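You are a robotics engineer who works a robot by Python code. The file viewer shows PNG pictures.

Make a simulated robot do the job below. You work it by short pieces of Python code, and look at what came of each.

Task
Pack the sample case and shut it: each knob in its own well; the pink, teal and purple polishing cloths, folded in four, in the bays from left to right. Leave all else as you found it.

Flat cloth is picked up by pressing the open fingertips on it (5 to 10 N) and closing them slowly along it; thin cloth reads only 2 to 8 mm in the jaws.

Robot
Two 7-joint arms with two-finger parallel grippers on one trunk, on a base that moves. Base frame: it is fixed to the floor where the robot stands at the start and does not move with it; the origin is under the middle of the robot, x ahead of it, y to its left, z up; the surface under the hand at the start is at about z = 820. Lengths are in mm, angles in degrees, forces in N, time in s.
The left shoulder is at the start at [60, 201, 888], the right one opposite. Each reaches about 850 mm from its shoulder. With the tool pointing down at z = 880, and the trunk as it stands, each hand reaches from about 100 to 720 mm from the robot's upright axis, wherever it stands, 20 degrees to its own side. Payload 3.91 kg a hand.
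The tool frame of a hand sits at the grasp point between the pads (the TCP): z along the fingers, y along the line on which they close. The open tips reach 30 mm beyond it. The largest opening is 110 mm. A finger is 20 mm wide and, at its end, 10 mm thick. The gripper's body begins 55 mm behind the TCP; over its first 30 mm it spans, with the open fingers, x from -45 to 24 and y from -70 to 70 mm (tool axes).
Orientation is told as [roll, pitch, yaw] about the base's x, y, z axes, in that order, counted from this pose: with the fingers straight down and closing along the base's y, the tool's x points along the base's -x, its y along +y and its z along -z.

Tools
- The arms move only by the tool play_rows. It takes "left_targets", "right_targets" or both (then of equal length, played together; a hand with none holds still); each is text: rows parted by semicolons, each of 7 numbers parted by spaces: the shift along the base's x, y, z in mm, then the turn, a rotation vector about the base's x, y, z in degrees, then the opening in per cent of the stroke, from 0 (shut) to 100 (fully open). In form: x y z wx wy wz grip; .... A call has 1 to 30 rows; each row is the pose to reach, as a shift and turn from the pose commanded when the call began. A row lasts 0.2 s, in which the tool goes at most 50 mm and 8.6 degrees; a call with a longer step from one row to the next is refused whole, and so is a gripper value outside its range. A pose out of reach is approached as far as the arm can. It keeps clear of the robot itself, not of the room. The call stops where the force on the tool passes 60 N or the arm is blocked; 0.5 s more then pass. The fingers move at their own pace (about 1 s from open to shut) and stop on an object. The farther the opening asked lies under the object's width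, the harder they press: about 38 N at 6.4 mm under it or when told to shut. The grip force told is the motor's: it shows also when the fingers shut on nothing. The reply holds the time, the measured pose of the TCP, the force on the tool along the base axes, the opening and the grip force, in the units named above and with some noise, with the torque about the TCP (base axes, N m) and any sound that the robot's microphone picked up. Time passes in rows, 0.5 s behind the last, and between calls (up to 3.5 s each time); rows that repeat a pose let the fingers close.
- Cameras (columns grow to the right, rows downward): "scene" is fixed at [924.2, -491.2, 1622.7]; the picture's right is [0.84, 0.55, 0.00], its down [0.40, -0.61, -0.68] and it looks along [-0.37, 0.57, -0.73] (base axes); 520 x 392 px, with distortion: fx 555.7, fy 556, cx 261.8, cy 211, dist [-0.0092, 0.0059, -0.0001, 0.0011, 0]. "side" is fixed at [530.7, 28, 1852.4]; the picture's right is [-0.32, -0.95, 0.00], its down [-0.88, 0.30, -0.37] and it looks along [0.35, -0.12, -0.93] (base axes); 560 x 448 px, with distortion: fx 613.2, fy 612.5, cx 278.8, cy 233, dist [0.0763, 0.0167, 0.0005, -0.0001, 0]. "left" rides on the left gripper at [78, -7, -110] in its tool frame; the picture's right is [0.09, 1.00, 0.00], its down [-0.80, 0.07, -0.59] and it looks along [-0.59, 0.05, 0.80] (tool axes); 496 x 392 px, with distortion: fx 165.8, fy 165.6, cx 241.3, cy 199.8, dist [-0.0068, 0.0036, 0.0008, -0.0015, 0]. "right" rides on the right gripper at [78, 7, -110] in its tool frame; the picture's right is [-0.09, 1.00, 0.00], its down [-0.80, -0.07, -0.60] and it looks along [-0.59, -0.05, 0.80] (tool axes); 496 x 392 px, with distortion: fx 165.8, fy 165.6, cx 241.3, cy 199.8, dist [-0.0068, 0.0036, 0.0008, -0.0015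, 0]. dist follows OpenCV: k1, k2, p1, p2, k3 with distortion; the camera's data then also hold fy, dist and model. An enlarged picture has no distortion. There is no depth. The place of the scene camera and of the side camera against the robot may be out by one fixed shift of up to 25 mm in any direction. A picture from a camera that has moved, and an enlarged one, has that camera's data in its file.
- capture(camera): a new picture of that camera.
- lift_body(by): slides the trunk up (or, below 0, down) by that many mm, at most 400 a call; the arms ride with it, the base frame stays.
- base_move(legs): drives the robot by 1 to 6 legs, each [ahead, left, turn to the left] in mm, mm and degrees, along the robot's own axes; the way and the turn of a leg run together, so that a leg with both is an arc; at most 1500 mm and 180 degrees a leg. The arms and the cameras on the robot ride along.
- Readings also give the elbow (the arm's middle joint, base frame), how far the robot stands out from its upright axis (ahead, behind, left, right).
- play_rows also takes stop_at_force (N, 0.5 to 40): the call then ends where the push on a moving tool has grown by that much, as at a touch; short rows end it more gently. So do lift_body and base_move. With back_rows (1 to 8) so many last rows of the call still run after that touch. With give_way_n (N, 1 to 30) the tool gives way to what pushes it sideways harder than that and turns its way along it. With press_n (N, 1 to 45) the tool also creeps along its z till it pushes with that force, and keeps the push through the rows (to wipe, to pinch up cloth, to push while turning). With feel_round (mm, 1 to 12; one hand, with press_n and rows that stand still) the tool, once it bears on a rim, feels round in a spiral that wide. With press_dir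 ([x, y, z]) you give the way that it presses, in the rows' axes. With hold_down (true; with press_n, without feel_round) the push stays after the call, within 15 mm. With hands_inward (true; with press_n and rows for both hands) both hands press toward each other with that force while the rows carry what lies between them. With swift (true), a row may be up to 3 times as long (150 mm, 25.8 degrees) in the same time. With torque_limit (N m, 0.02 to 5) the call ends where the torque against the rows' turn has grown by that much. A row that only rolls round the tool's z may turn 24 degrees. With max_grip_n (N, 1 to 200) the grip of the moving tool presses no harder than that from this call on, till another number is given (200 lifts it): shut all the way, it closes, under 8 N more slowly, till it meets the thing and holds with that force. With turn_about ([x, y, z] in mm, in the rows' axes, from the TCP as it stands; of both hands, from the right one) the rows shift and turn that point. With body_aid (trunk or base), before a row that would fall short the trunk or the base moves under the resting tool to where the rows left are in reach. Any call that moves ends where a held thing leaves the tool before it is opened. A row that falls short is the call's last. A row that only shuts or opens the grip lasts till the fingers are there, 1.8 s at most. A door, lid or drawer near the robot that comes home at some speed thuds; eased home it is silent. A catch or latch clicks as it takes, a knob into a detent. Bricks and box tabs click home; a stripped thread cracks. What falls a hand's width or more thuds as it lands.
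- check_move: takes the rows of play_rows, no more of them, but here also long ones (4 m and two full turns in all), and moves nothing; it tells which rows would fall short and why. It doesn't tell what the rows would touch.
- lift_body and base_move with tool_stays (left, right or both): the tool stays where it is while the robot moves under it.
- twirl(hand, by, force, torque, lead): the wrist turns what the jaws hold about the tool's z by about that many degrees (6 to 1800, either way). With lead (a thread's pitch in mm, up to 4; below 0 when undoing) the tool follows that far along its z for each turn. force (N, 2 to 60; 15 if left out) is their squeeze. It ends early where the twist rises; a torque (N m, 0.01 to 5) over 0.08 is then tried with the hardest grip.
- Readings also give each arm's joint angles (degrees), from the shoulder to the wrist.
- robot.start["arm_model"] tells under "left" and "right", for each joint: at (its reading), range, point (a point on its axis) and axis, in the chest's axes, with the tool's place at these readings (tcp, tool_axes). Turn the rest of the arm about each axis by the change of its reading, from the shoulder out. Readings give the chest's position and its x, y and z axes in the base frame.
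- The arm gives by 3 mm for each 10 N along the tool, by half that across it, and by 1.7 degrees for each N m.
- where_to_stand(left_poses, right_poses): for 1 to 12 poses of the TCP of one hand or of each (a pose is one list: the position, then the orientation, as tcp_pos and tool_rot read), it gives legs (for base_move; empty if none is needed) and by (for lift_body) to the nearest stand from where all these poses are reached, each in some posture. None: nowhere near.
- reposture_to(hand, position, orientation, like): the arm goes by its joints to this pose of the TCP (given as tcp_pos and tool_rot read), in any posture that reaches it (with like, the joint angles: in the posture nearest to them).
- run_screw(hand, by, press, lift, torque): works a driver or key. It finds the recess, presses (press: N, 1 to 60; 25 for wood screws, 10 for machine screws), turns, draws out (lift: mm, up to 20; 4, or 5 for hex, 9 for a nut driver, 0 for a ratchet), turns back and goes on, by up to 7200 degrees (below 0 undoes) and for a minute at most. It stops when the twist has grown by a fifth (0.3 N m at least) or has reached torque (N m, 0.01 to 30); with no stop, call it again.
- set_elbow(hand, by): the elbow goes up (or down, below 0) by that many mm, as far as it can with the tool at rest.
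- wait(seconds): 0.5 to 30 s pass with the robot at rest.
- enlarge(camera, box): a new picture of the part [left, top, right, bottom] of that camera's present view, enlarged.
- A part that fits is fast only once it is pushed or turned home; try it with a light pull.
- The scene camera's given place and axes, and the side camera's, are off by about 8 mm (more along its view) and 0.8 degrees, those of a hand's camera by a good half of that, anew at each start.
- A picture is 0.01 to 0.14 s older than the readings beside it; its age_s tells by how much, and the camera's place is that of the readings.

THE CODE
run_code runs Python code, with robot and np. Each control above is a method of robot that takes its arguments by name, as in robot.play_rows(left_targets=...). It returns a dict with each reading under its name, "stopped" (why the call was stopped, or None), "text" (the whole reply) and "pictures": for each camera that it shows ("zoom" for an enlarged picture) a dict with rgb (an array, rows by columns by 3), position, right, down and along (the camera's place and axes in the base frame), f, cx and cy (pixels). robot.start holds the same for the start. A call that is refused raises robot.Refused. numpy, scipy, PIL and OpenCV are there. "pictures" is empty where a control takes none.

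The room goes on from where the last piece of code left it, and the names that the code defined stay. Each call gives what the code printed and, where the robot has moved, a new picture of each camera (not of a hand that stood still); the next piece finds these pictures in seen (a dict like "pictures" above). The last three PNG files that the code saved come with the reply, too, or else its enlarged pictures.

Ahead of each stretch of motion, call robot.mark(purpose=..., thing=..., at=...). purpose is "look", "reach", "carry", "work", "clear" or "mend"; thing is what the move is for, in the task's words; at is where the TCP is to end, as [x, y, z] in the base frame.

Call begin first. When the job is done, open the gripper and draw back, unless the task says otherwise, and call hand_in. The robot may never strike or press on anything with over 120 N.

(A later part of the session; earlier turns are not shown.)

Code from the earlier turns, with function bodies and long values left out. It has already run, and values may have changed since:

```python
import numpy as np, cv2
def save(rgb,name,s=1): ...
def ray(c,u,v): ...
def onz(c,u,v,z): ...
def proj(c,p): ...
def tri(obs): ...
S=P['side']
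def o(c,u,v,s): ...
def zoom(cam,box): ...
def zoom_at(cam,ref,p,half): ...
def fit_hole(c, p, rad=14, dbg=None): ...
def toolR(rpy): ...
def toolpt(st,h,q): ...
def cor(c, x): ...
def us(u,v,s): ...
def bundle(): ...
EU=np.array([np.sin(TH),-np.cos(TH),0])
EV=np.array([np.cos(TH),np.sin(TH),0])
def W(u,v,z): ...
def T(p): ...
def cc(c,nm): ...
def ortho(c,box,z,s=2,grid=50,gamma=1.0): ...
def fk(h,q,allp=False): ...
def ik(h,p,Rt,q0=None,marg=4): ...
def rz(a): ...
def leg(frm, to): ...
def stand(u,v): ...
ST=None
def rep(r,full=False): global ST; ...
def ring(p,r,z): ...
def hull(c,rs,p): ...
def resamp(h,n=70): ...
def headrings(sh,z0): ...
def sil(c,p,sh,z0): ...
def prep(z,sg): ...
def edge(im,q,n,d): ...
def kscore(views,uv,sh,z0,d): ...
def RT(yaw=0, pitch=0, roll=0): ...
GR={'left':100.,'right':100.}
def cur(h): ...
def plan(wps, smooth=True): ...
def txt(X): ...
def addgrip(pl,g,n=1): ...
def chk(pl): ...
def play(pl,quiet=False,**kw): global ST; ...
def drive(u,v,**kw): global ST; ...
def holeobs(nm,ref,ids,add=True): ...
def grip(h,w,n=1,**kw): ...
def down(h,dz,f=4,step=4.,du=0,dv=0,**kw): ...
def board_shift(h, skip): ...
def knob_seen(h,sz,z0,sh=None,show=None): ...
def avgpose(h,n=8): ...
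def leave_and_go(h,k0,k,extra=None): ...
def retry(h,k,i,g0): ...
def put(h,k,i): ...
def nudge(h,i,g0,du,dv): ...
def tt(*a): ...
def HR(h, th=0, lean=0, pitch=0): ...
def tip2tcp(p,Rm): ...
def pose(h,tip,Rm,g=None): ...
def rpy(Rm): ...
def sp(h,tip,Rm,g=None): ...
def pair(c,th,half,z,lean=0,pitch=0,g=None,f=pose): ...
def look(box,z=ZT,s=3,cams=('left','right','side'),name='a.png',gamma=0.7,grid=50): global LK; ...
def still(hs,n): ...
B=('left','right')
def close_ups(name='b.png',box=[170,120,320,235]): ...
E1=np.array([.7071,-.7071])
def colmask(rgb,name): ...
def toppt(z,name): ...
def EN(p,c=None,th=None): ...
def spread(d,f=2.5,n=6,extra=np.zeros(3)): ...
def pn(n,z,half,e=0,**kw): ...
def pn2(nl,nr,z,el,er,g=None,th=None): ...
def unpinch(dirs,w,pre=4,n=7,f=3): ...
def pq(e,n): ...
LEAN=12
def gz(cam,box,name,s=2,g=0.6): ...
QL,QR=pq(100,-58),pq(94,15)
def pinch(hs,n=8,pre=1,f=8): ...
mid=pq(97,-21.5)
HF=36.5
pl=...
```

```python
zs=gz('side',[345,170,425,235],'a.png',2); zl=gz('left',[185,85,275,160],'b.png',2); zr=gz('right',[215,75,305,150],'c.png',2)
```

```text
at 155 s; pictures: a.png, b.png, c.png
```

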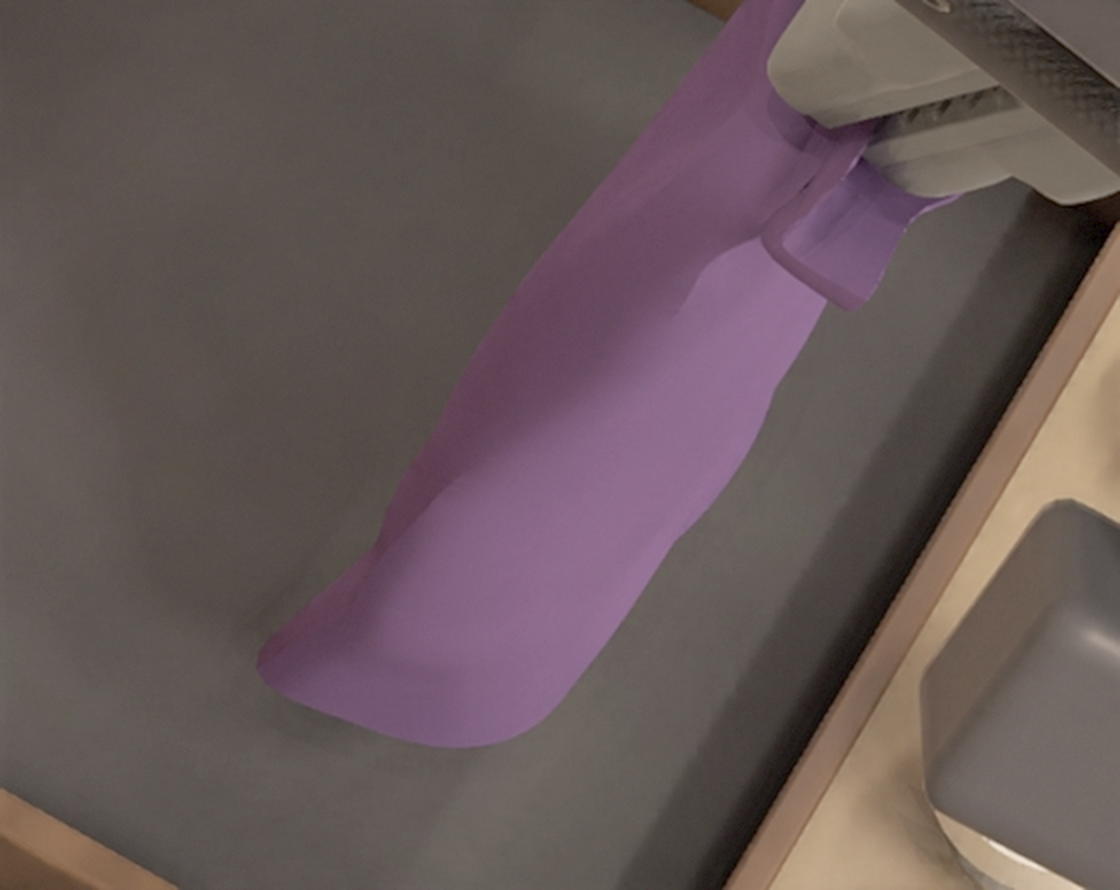

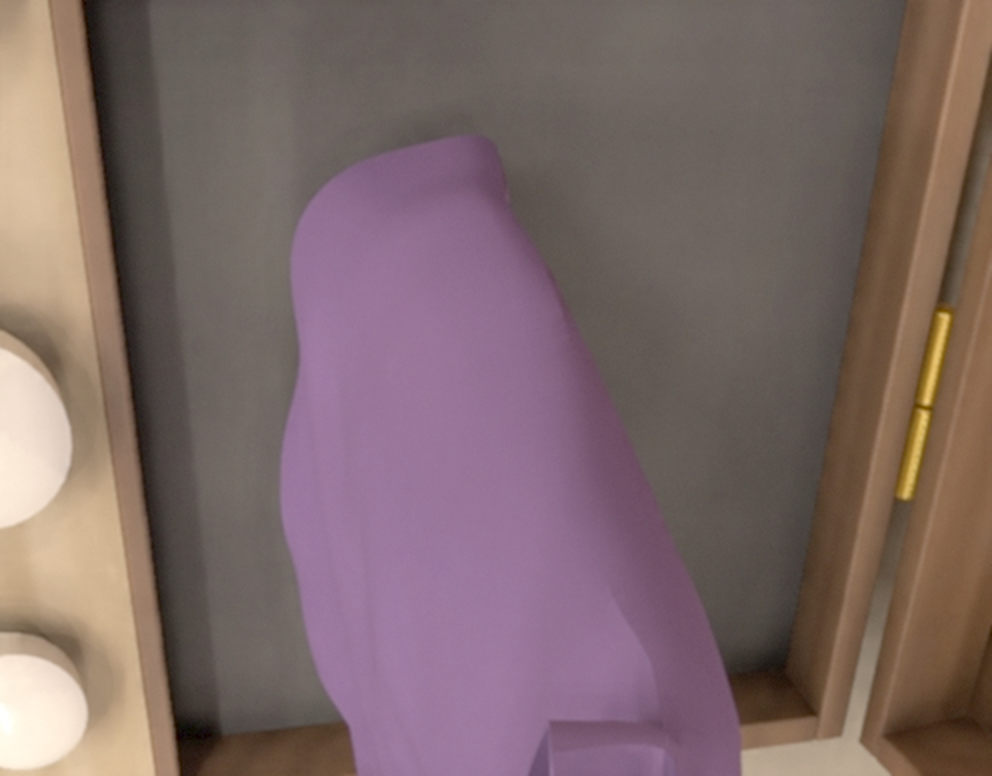

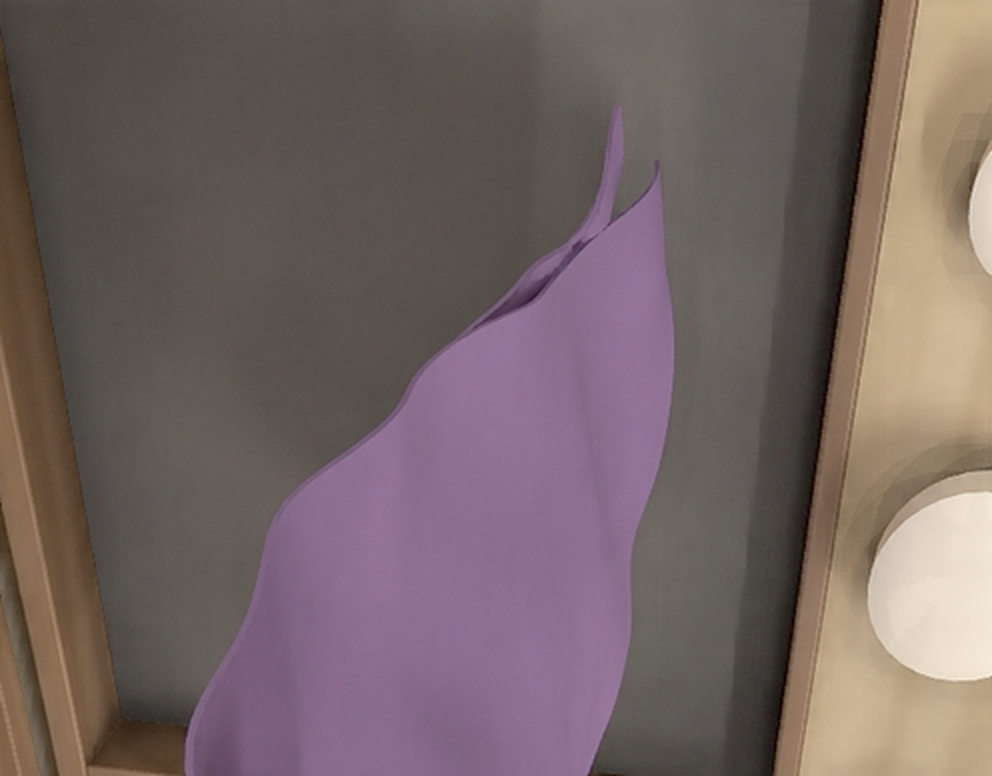

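```python
zsC,zlC,zrC=cc(zs,'side'),cc(zl,'left'),cc(zr,'right')
print('fold corner',tt(o(zsC,258,665,2),o(zlC,488,139,2)))
for zz in (850,860): print(zz,[T(onz(*o(zsC,u,v,2),zz)).round() for u,v in((258,665),(450,747),(545,717),(740,460))],[T(onz(*o(zrC,u,v,2),zz)).round() for u,v in((618,105),(658,160))])
print('floor corner',tt(o(zrC,120,718,2),o(cc(S,'side'),680/2.2*2.2,478,2.2)))
HF=32
robot.mark(purpose='work',thing='purple cloth (second fold, in its bay)',at=W(461,520,935).tolist())
play(plan([dict(**pair((418,404),0,HF,1038,LEAN,14),v=8)]))
zs=gz('side',[335,165,425,240],'a.png',1.6); close_ups('b.png',[170,70,320,235])
```

```text
fold corner (array([381.9, 449.1, 849.8]), [0.9, 0.9])
850 [array([383., 450., 850.]), array([386., 423., 850.]), array([396., 414., 850.]), array([442., 410., 850.])] [array([481., 422., 850.]), array([474., 415., 850.])]
860 [array([378., 449., 860.]), array([381., 422., 860.]), array([391., 414., 860.]), array([437., 409., 860.])] [array([484., 420., 860.]), array([477., 414., 860.])]
floor corner (array([345.7, 540. , 824.6]), [3.2, 3.2])
t=156.4 stop=None
 left T=[ 378.4  396.9 1065.7] rot=[14.8, -11.3, -53.1] F=[1.3, -2.1, -0.7] w=1.9 g=38.0
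 right T=[ 458.2  398.1 1066.6] rot=[-14.2, -11.4, 132.5] F=[-1.1, 1.3, -0.6] w=2.2 g=38.1
  >> left joints allow a turn about the tool's z of: [110.0, -160.0] | right joints allow a turn about the tool's z of: [160.0, -110.0]
at 157 s; pictures: scene, right, left, side, a.png, b.png
```

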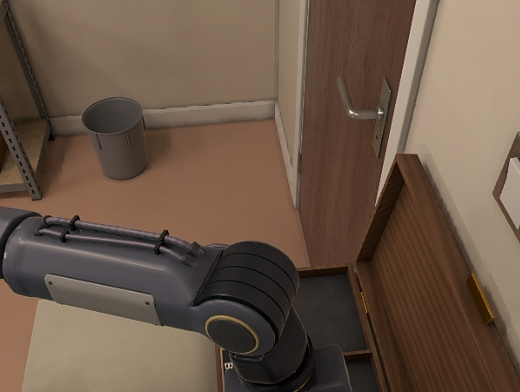

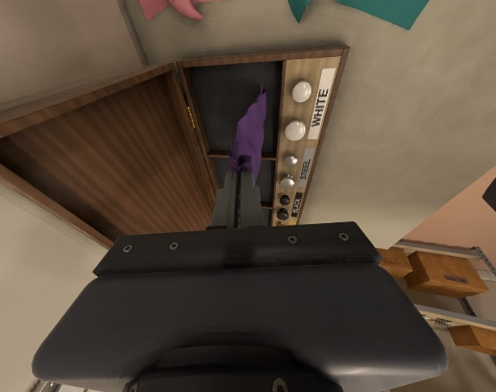

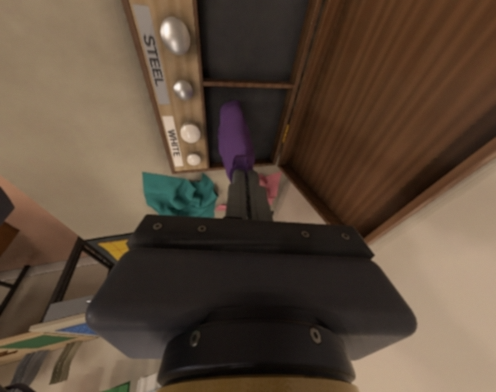

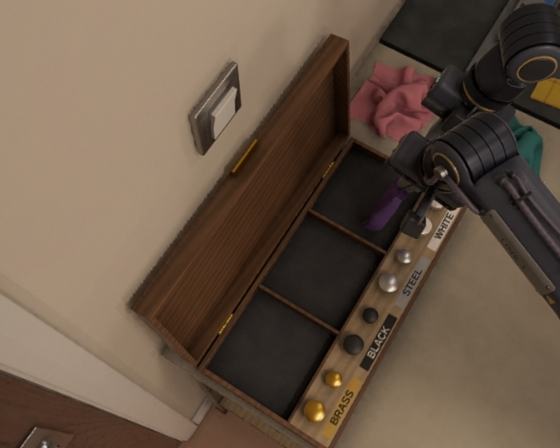

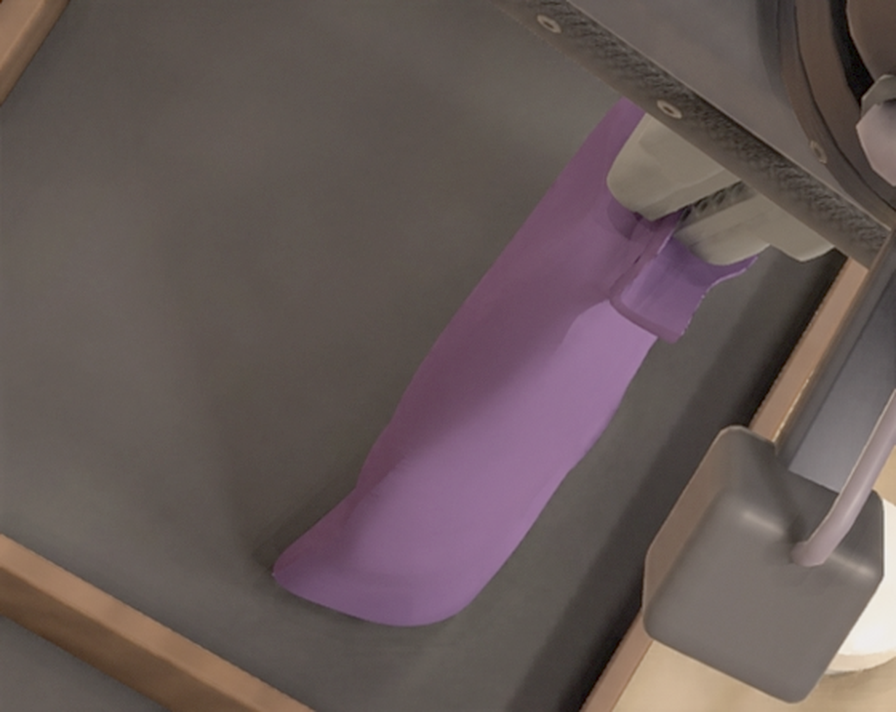

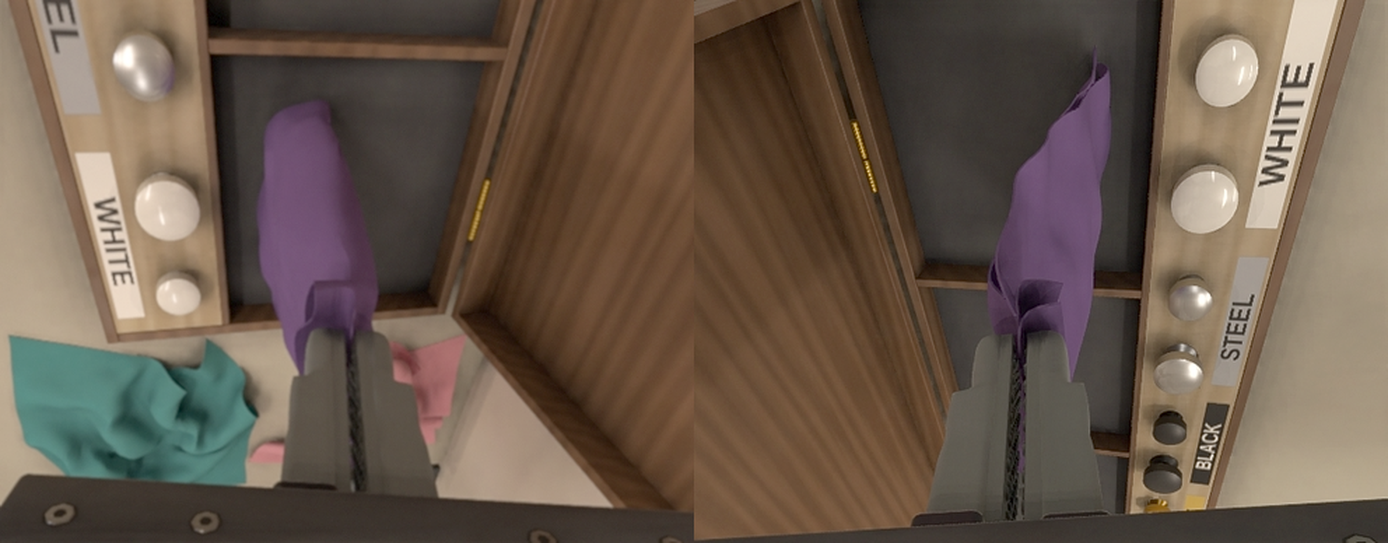

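```python
HF=30.5
pl=plan([dict(**pair((418,400),0,HF,1033,LEAN,14),v=6),dict(**pair((431,422),0,HF,1012,LEAN,16),v=9),dict(**pair((431,460),0,HF,975,LEAN,22),v=12)])
print(chk(pl)); play(pl)
zs=gz('side',[335,165,425,240],'a.png',1.6); close_ups('b.png',[150,70,340,235])
```

```text
every row is in reach
t=159.8 stop=None
 left T=[ 392.2  450.1 1001.4] rot=[21.9, -10.9, -54.4] F=[0.5, 0.0, -0.2] w=1.9 g=38.0
 right T=[ 469.2  449.  1002.8] rot=[-22.2, -10.6, 134.4] F=[0.1, 0.9, -0.2] w=2.2 g=38.5
  >> left joints allow a turn about the tool's z of: [110.0, -150.0] | right joints allow a turn about the tool's z of: [150.0, -110.0]
at 160 s; pictures: scene, right, left, side, a.png, b.png
```

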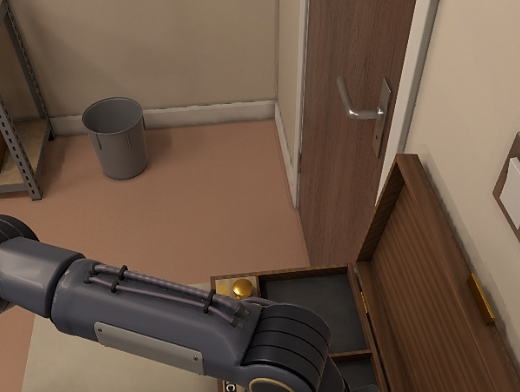

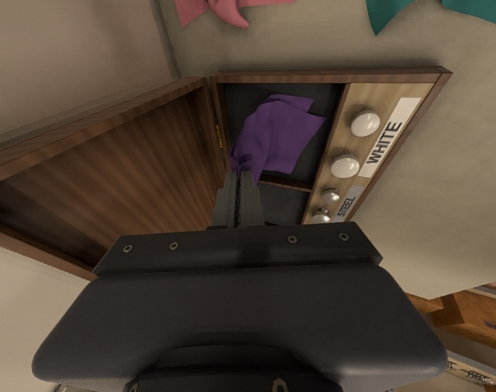

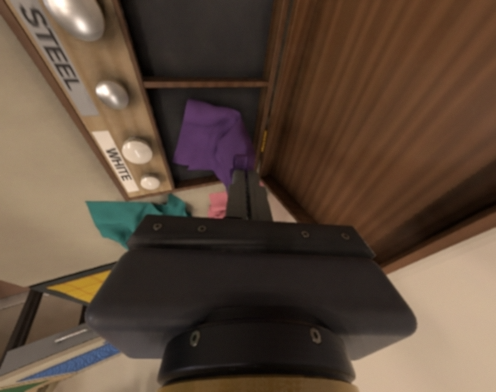

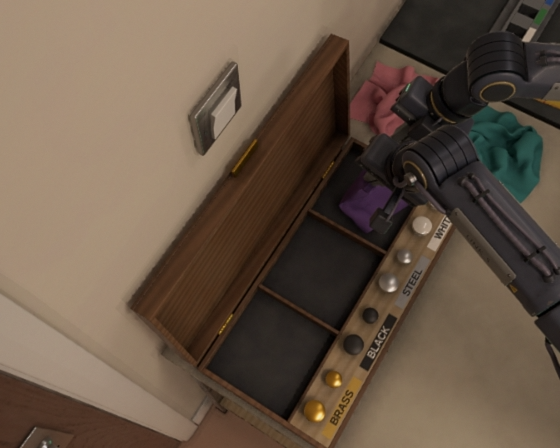

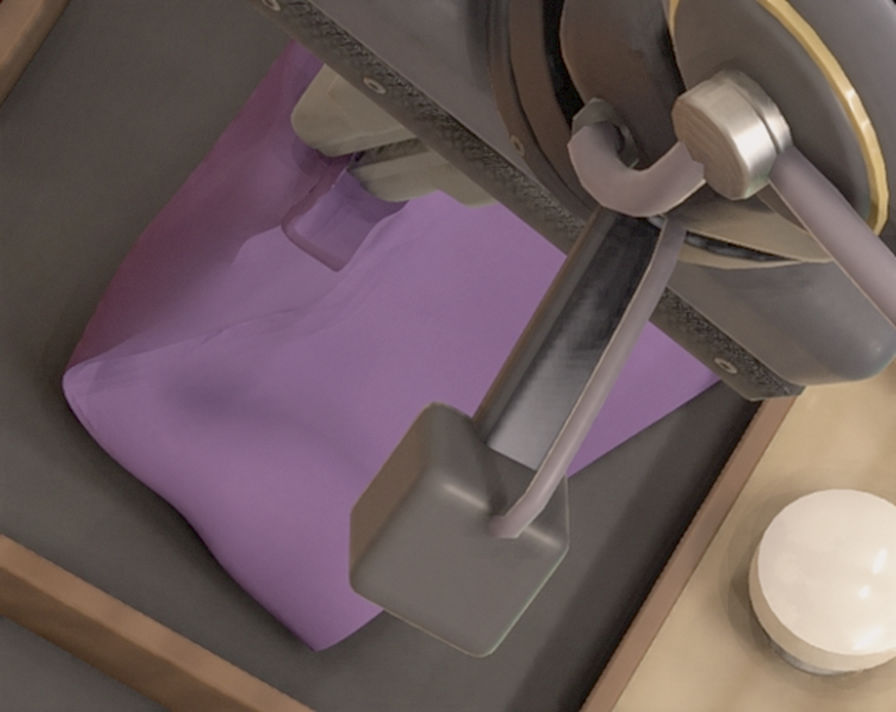

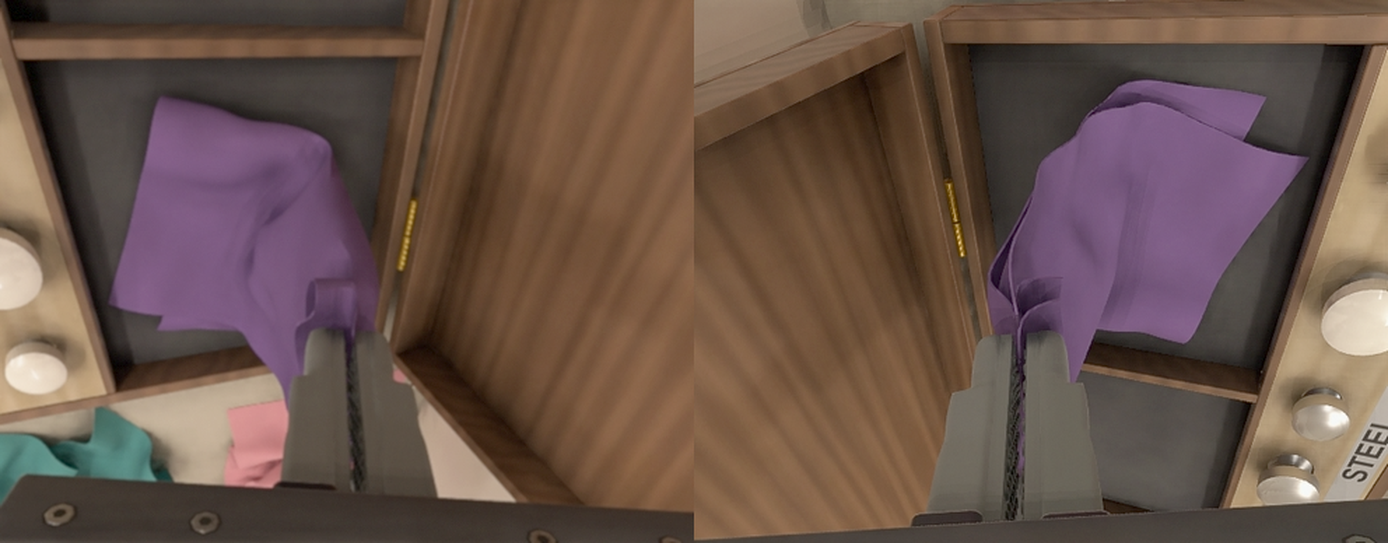

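```python
look((335,530,365,560),z=826,s=2.7,gamma=0.55,grid=20);
```

```text
at 160 s; pictures: a.png
```

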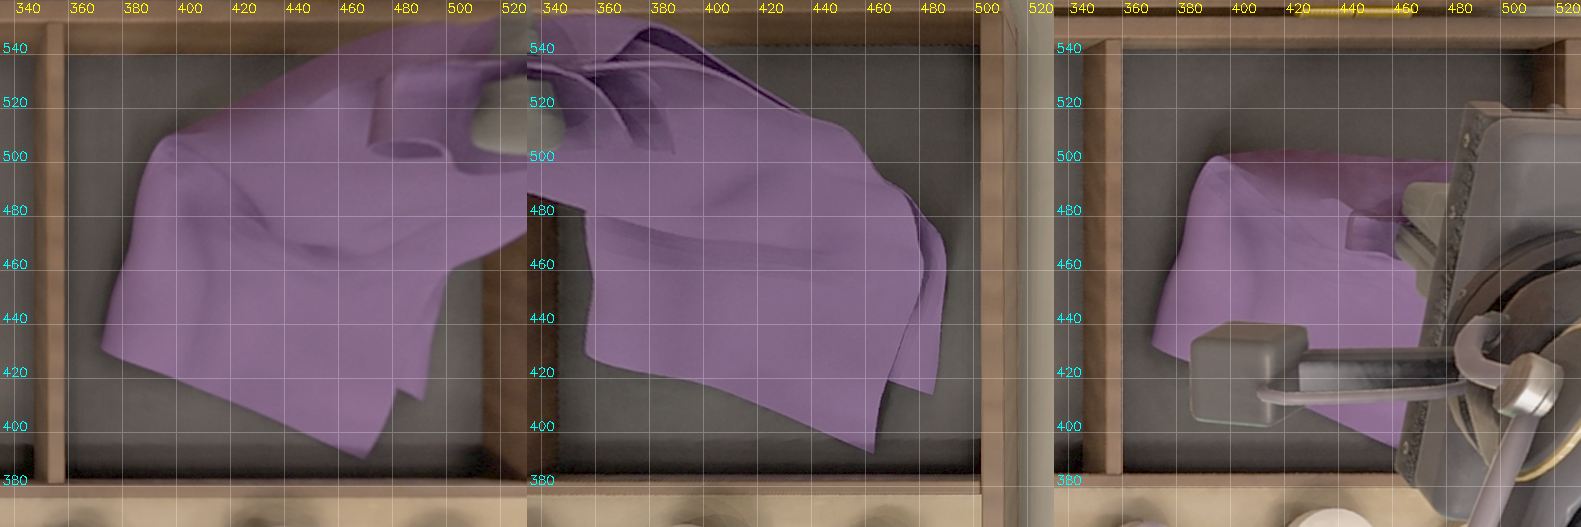

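```python
robot.mark(purpose='mend',thing='purple cloth (end lay askew)',at=W(458,402,1070).tolist())
pl=plan([dict(**pair((428,432),4,HF,1018,LEAN,17),v=14),dict(**pair((424,398),14,HF,1041,LEAN,12),v=10)])
print(chk(pl)); play(pl)
look((335,530,365,560),z=832,s=2.7,gamma=0.55,grid=20);
```

```text
every row is in reach
t=162.4 stop=None
 left T=[ 390.9  381.2 1069.6] rot=[12.6, -11.7, -38.5] F=[0.1, -0.3, -0.6] w=1.9 g=38.1
 right T=[ 459.6  401.3 1067.9] rot=[-12.8, -12.1, 146.4] F=[0.1, -0.4, 1.0] w=2.2 g=38.1
  >> left joints allow a turn about the tool's z of: [130.0, -150.0] | right joints allow a turn about the tool's z of: [150.0, -90.0]
at 163 s; pictures: scene, right, left, side, a.png
```

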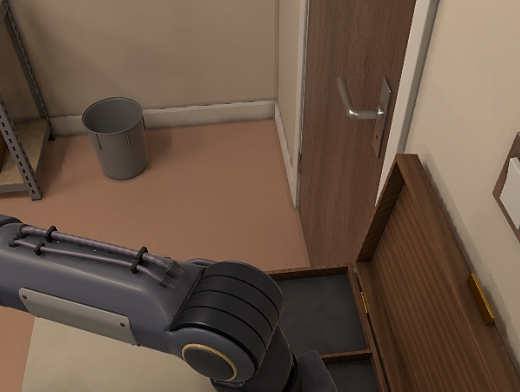

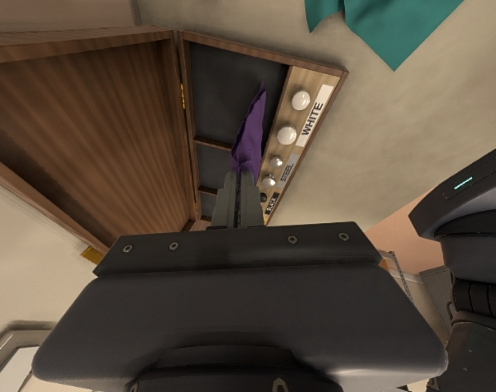

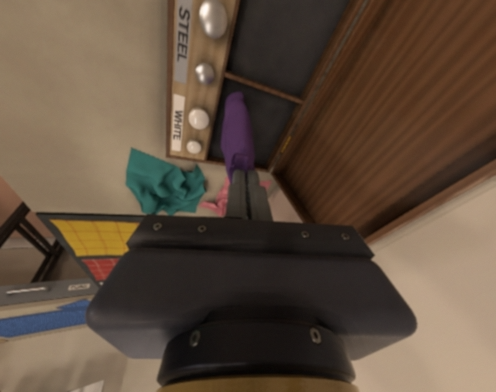

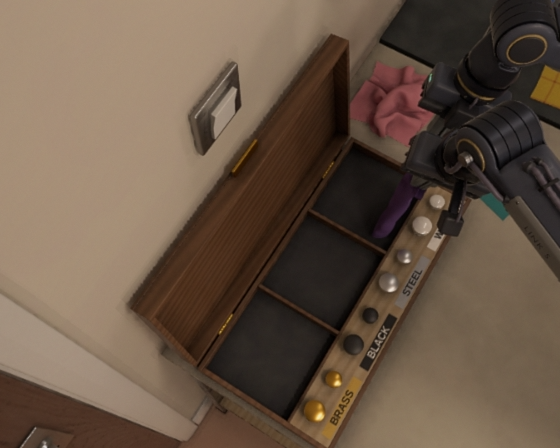

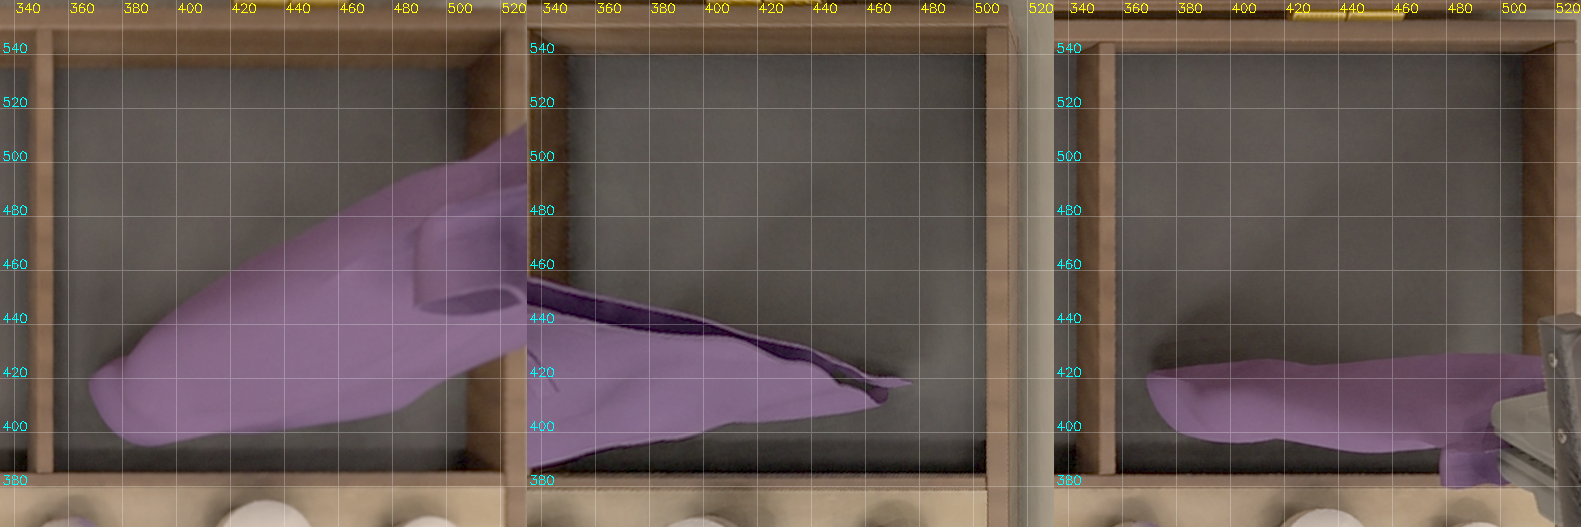

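```python
robot.mark(purpose='work',thing='purple cloth (second fold, in its bay)',at=W(462,508,950).tolist())
pl=plan([dict(**pair((426,388),14,HF,1034,LEAN,12),v=7),dict(**pair((431,419),10,HF,1013,LEAN,16),v=10),dict(**pair((430,472),3,HF,975,LEAN,24),v=13),dict(**pair((428,523),0,HF,927,LEAN,34),v=14)])
print(chk(pl)); play(pl)
look((335,530,365,560),z=828,s=2.7,gamma=0.55,grid=20);
```

```text
every row is in reach
t=167.2 stop=None
 left T=[390.3 507.5 952.2] rot=[34.4, -10.3, -56.9] F=[0.3, -0.1, -0.1] w=1.9 g=37.5
 right T=[464.4 504.8 952.5] rot=[-34.4, -9.6, 136.7] F=[-0.4, 0.1, -0.1] w=2.2 g=37.7
  >> left joints allow a turn about the tool's z of: [110.0, -150.0] | right joints allow a turn about the tool's z of: [150.0, -110.0]
at 167 s; pictures: scene, right, left, side, a.png
```

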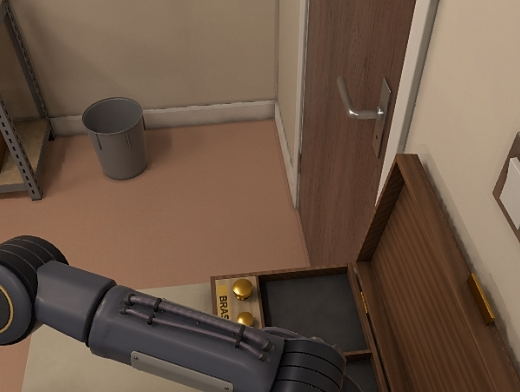

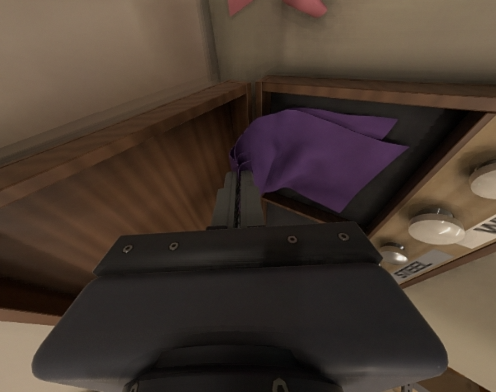

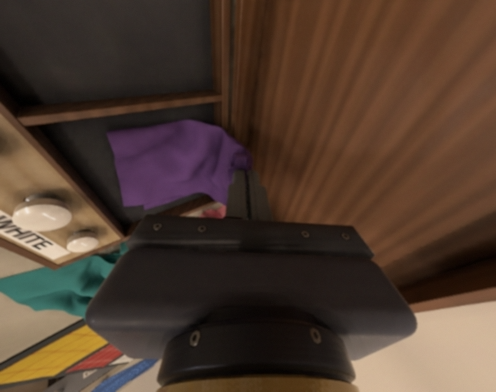

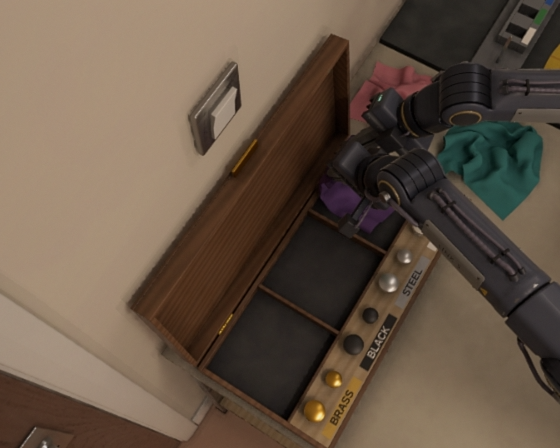

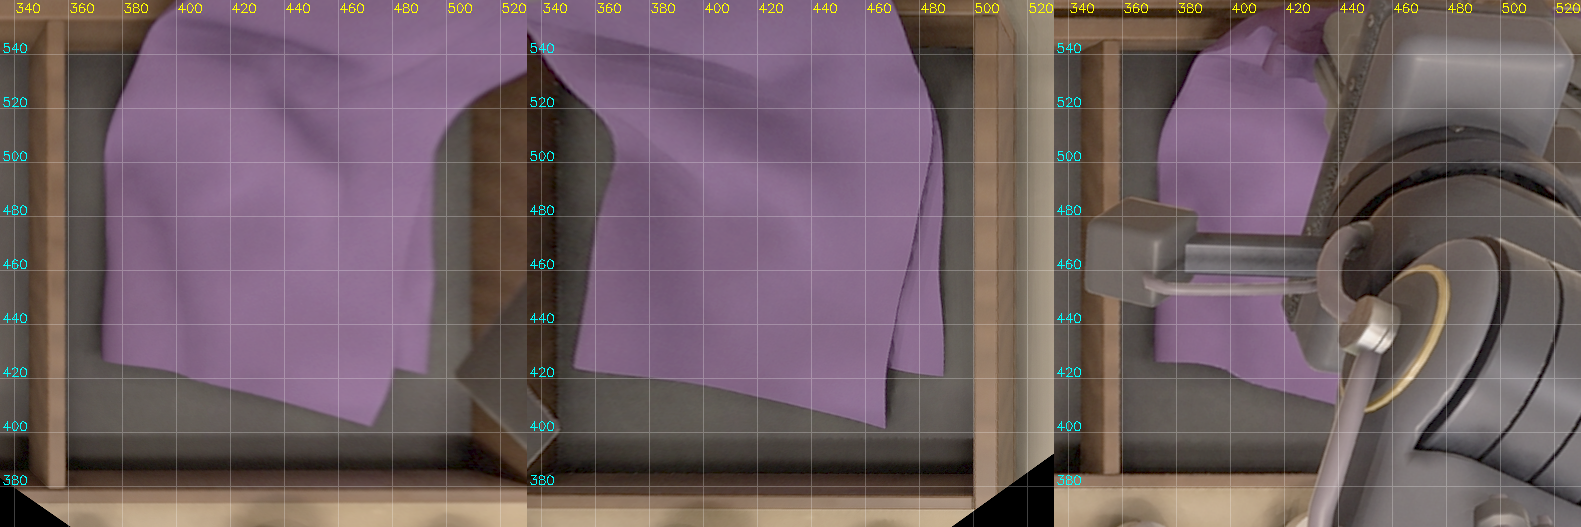

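```python
robot.mark(purpose='work',thing='purple cloth (second fold, in its bay)',at=W(456,449,868).tolist())
drive(428,-229,tool_stays='both')
pl=plan([dict(**pair((424,500),0,HF,913,LEAN,25),v=12,w=5),dict(**pair((421,472),0,HF,888,LEAN,12),v=12,w=5),dict(**pair((419,455),0,HF,860,LEAN,3),v=10,w=5),dict(**pair((419,449),0,HF,840,LEAN,0),v=8)])
print(chk(pl)); play(pl)
look((335,530,365,560),z=830,s=2.7,gamma=0.55,grid=20); close_ups('b.png',[150,70,340,235])
```

```text
t=168.4 stop=None
 left T=[390.6 507.8 952.6] rot=[34.3, -10.1, -57.0] F=[-0.5, 0.1, -0.5] w=1.9 g=37.8
 right T=[464.1 504.9 953. ] rot=[-34.4, -9.7, 136.6] F=[-1.0, 0.1, -0.7] w=2.2 g=38.5
 base [ 429. -227.    0.] 39.9
every row is in reach
t=171.3 stop=None
 left T=[380.5 449.3 870.3] rot=[0.3, -11.9, -50.0] F=[0.5, -0.4, 2.4] w=1.9 g=38.1
 right T=[454.9 450.9 868.3] rot=[-0.1, -12.1, 130.1] F=[0.3, 0.5, 1.9] w=2.2 g=38.0
  >> left joints allow a turn about the tool's z of: [100.0, -150.0] | right joints allow a turn about the tool's z of: [150.0, -100.0]
at 171 s; pictures: scene, right, left, side, a.png, b.png
```

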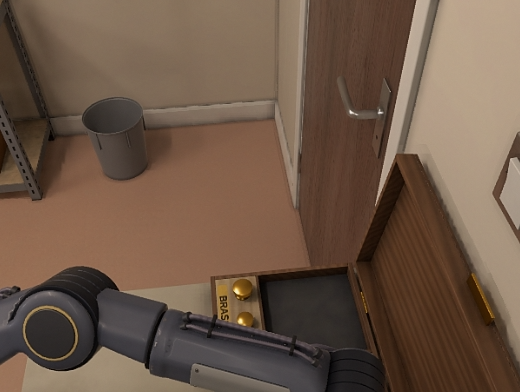

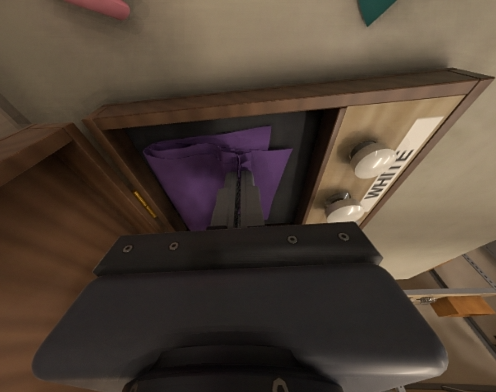

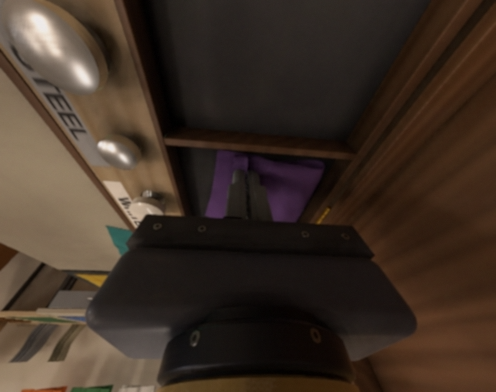

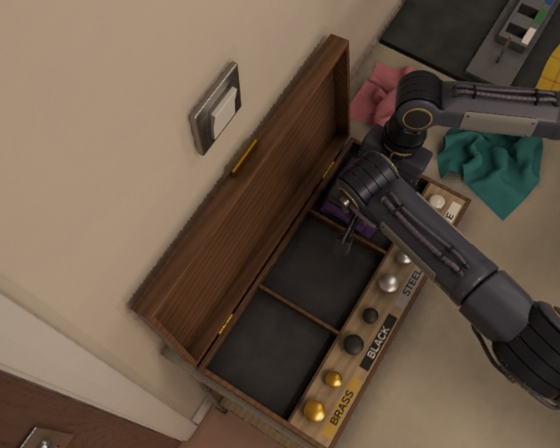

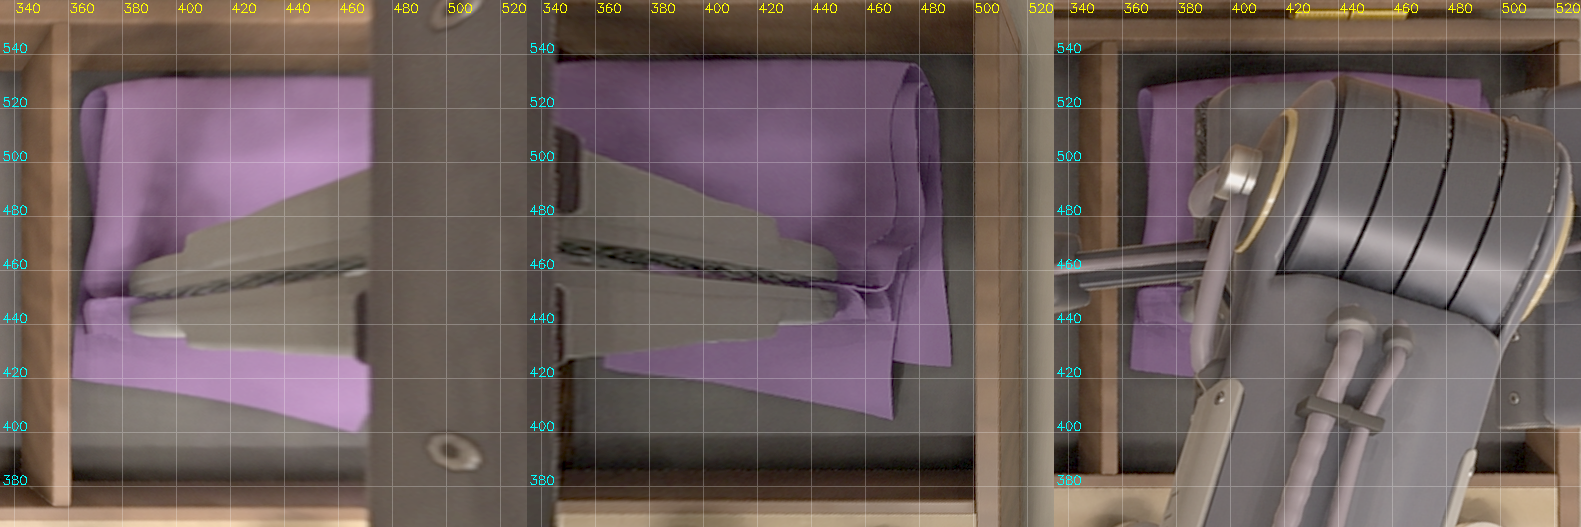

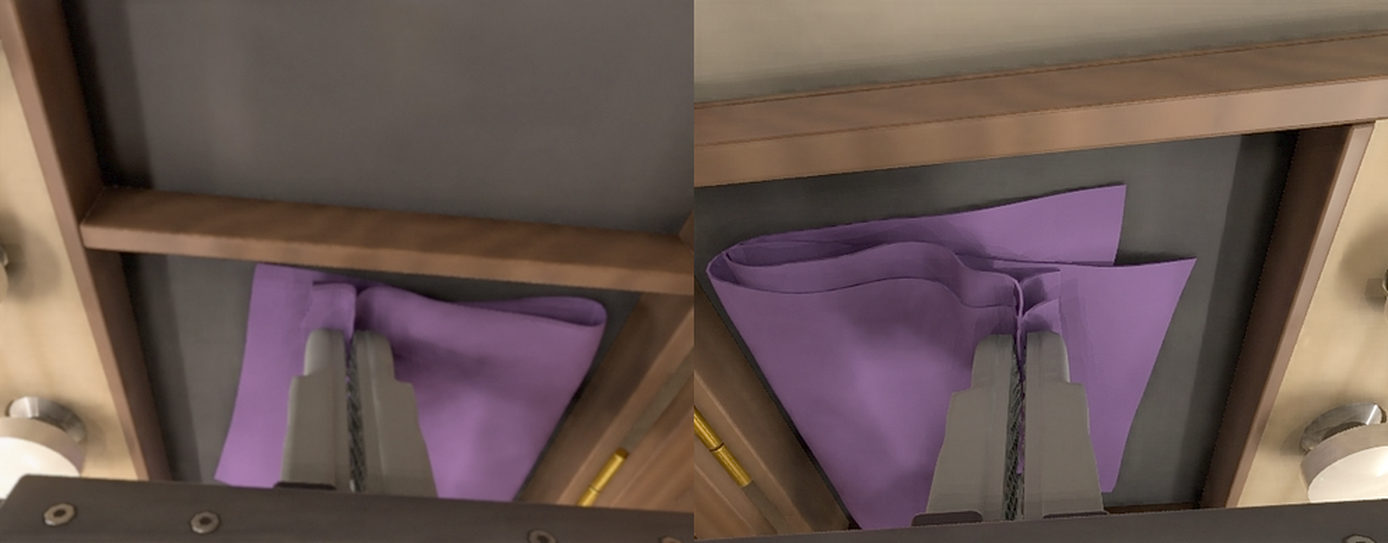

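```python
def unpinch(dirs,w,pre=4,n=7,f=3):
    pl={}
    for h,d in dirs.items():
        d3=EU*d[0]+EV*d[1]; wh=w[h] if isinstance(w,dict) else w
        pl[h]=np.array([[0,0,0,0,0,0,0]]*pre+[[*(d3*wh/2*(i+1)/n),0,0,0,wh/1.1*(i+1)/n] for i in range(n)]+[[*(d3*wh/2),0,0,0,wh/1.1]])
    return play(pl,press_n=f,press_dir=[0,0,-1])
unpinch({'left':(0,-1),'right':(0,-1)},34,pre=7,f=4)
close_ups('b.png',[150,70,340,235])
```

```text
t=174.5 stop=None
 left T=[382.  432.7 860.8] rot=[0.6, -12.1, -50.0] F=[1.0, 1.3, 4.5] w=33.6 g=1.1
 right T=[455.3 433.8 862.3] rot=[-0.4, -11.9, 130.0] F=[-0.7, 0.9, 3.3] w=33.7 g=0.7
  >> left joints allow a turn about the tool's z of: [110.0, -150.0] | right joints allow a turn about the tool's z of: [150.0, -110.0]
at 175 s; pictures: scene, right, left, side, b.png
```

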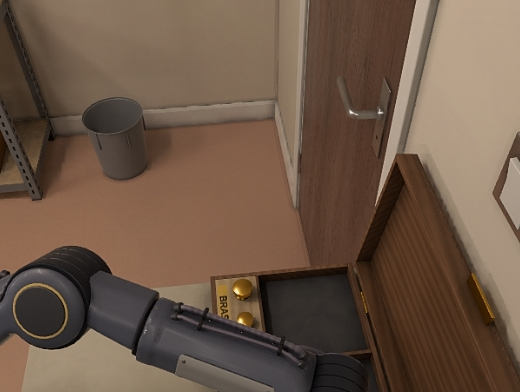

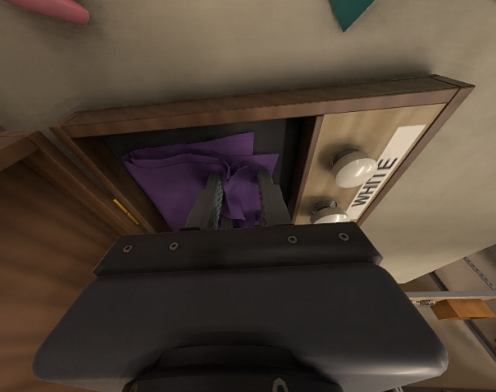

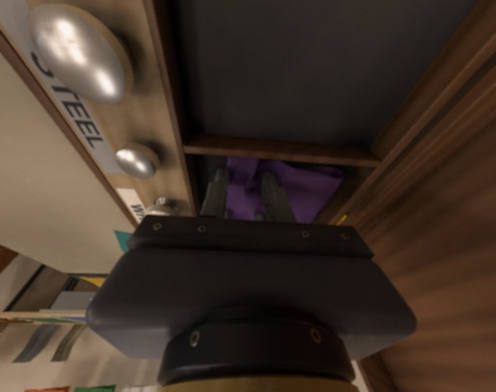

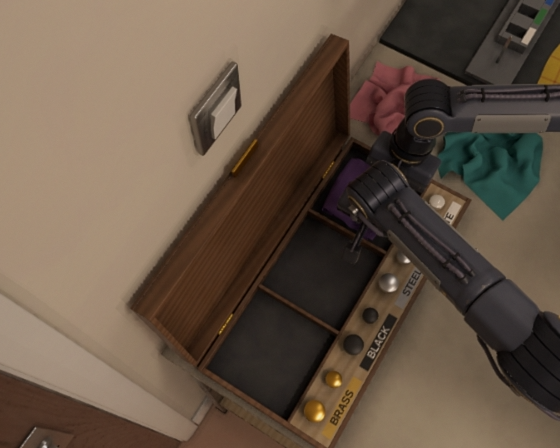

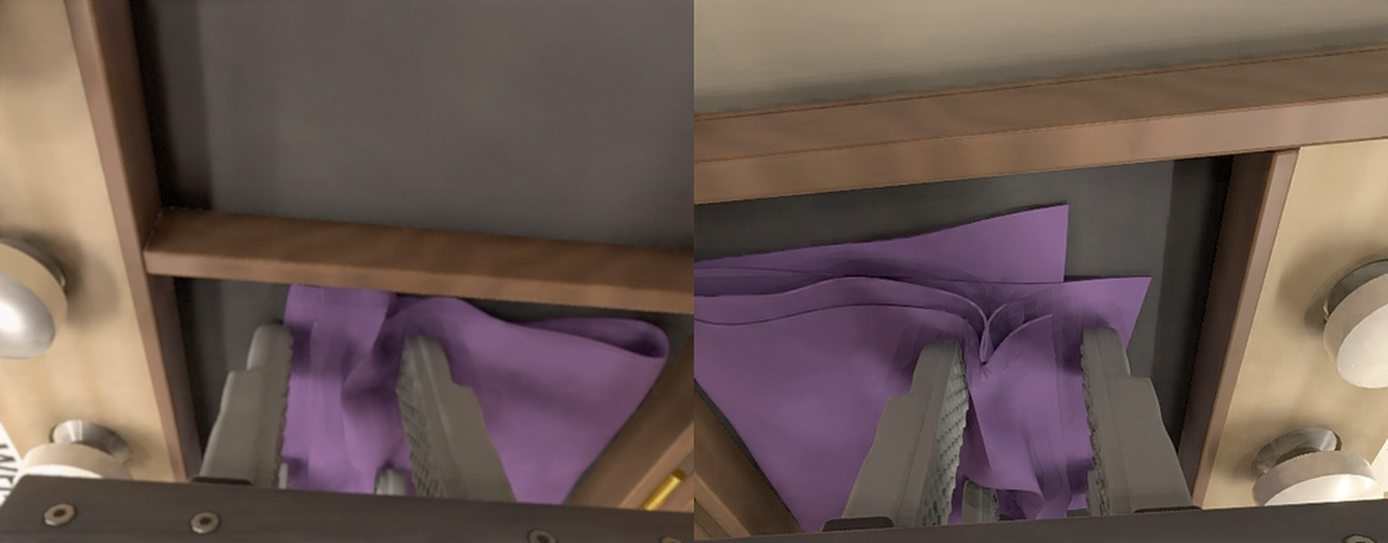

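```python
robot.mark(purpose='clear',thing='purple cloth',at=W(490,400,950).tolist())
pl=plan([dict(**pair((419,432),0,HF,868,LEAN,0),v=14),dict(**pair((425,395),0,55,915,LEAN,8),v=24)])
print(chk(pl)); play(pl)
look((335,530,365,560),z=832,s=2.7,gamma=0.55,grid=20,cams=('left','right'))
gz('right',[115,105,285,235],'b.png',2.2,0.55); gz('left',[220,105,390,235],'c.png',2.2,0.55);
```

```text
every row is in reach
t=176.7 stop=None
 left T=[362.6 390.9 944.1] rot=[7.5, -11.9, -51.5] F=[0.1, -0.6, -0.4] w=33.4 g=0.1
 right T=[485.8 388.7 941.2] rot=[-7.9, -11.7, 131.5] F=[0.3, -0.9, 0.3] w=33.4 g=0.0
  >> left joints allow a turn about the tool's z of: [120.0, -270.0] | right joints allow a turn about the tool's z of: [270.0, -120.0]
at 177 s; pictures: scene, right, left, side, a.png, b.png, c.png
```

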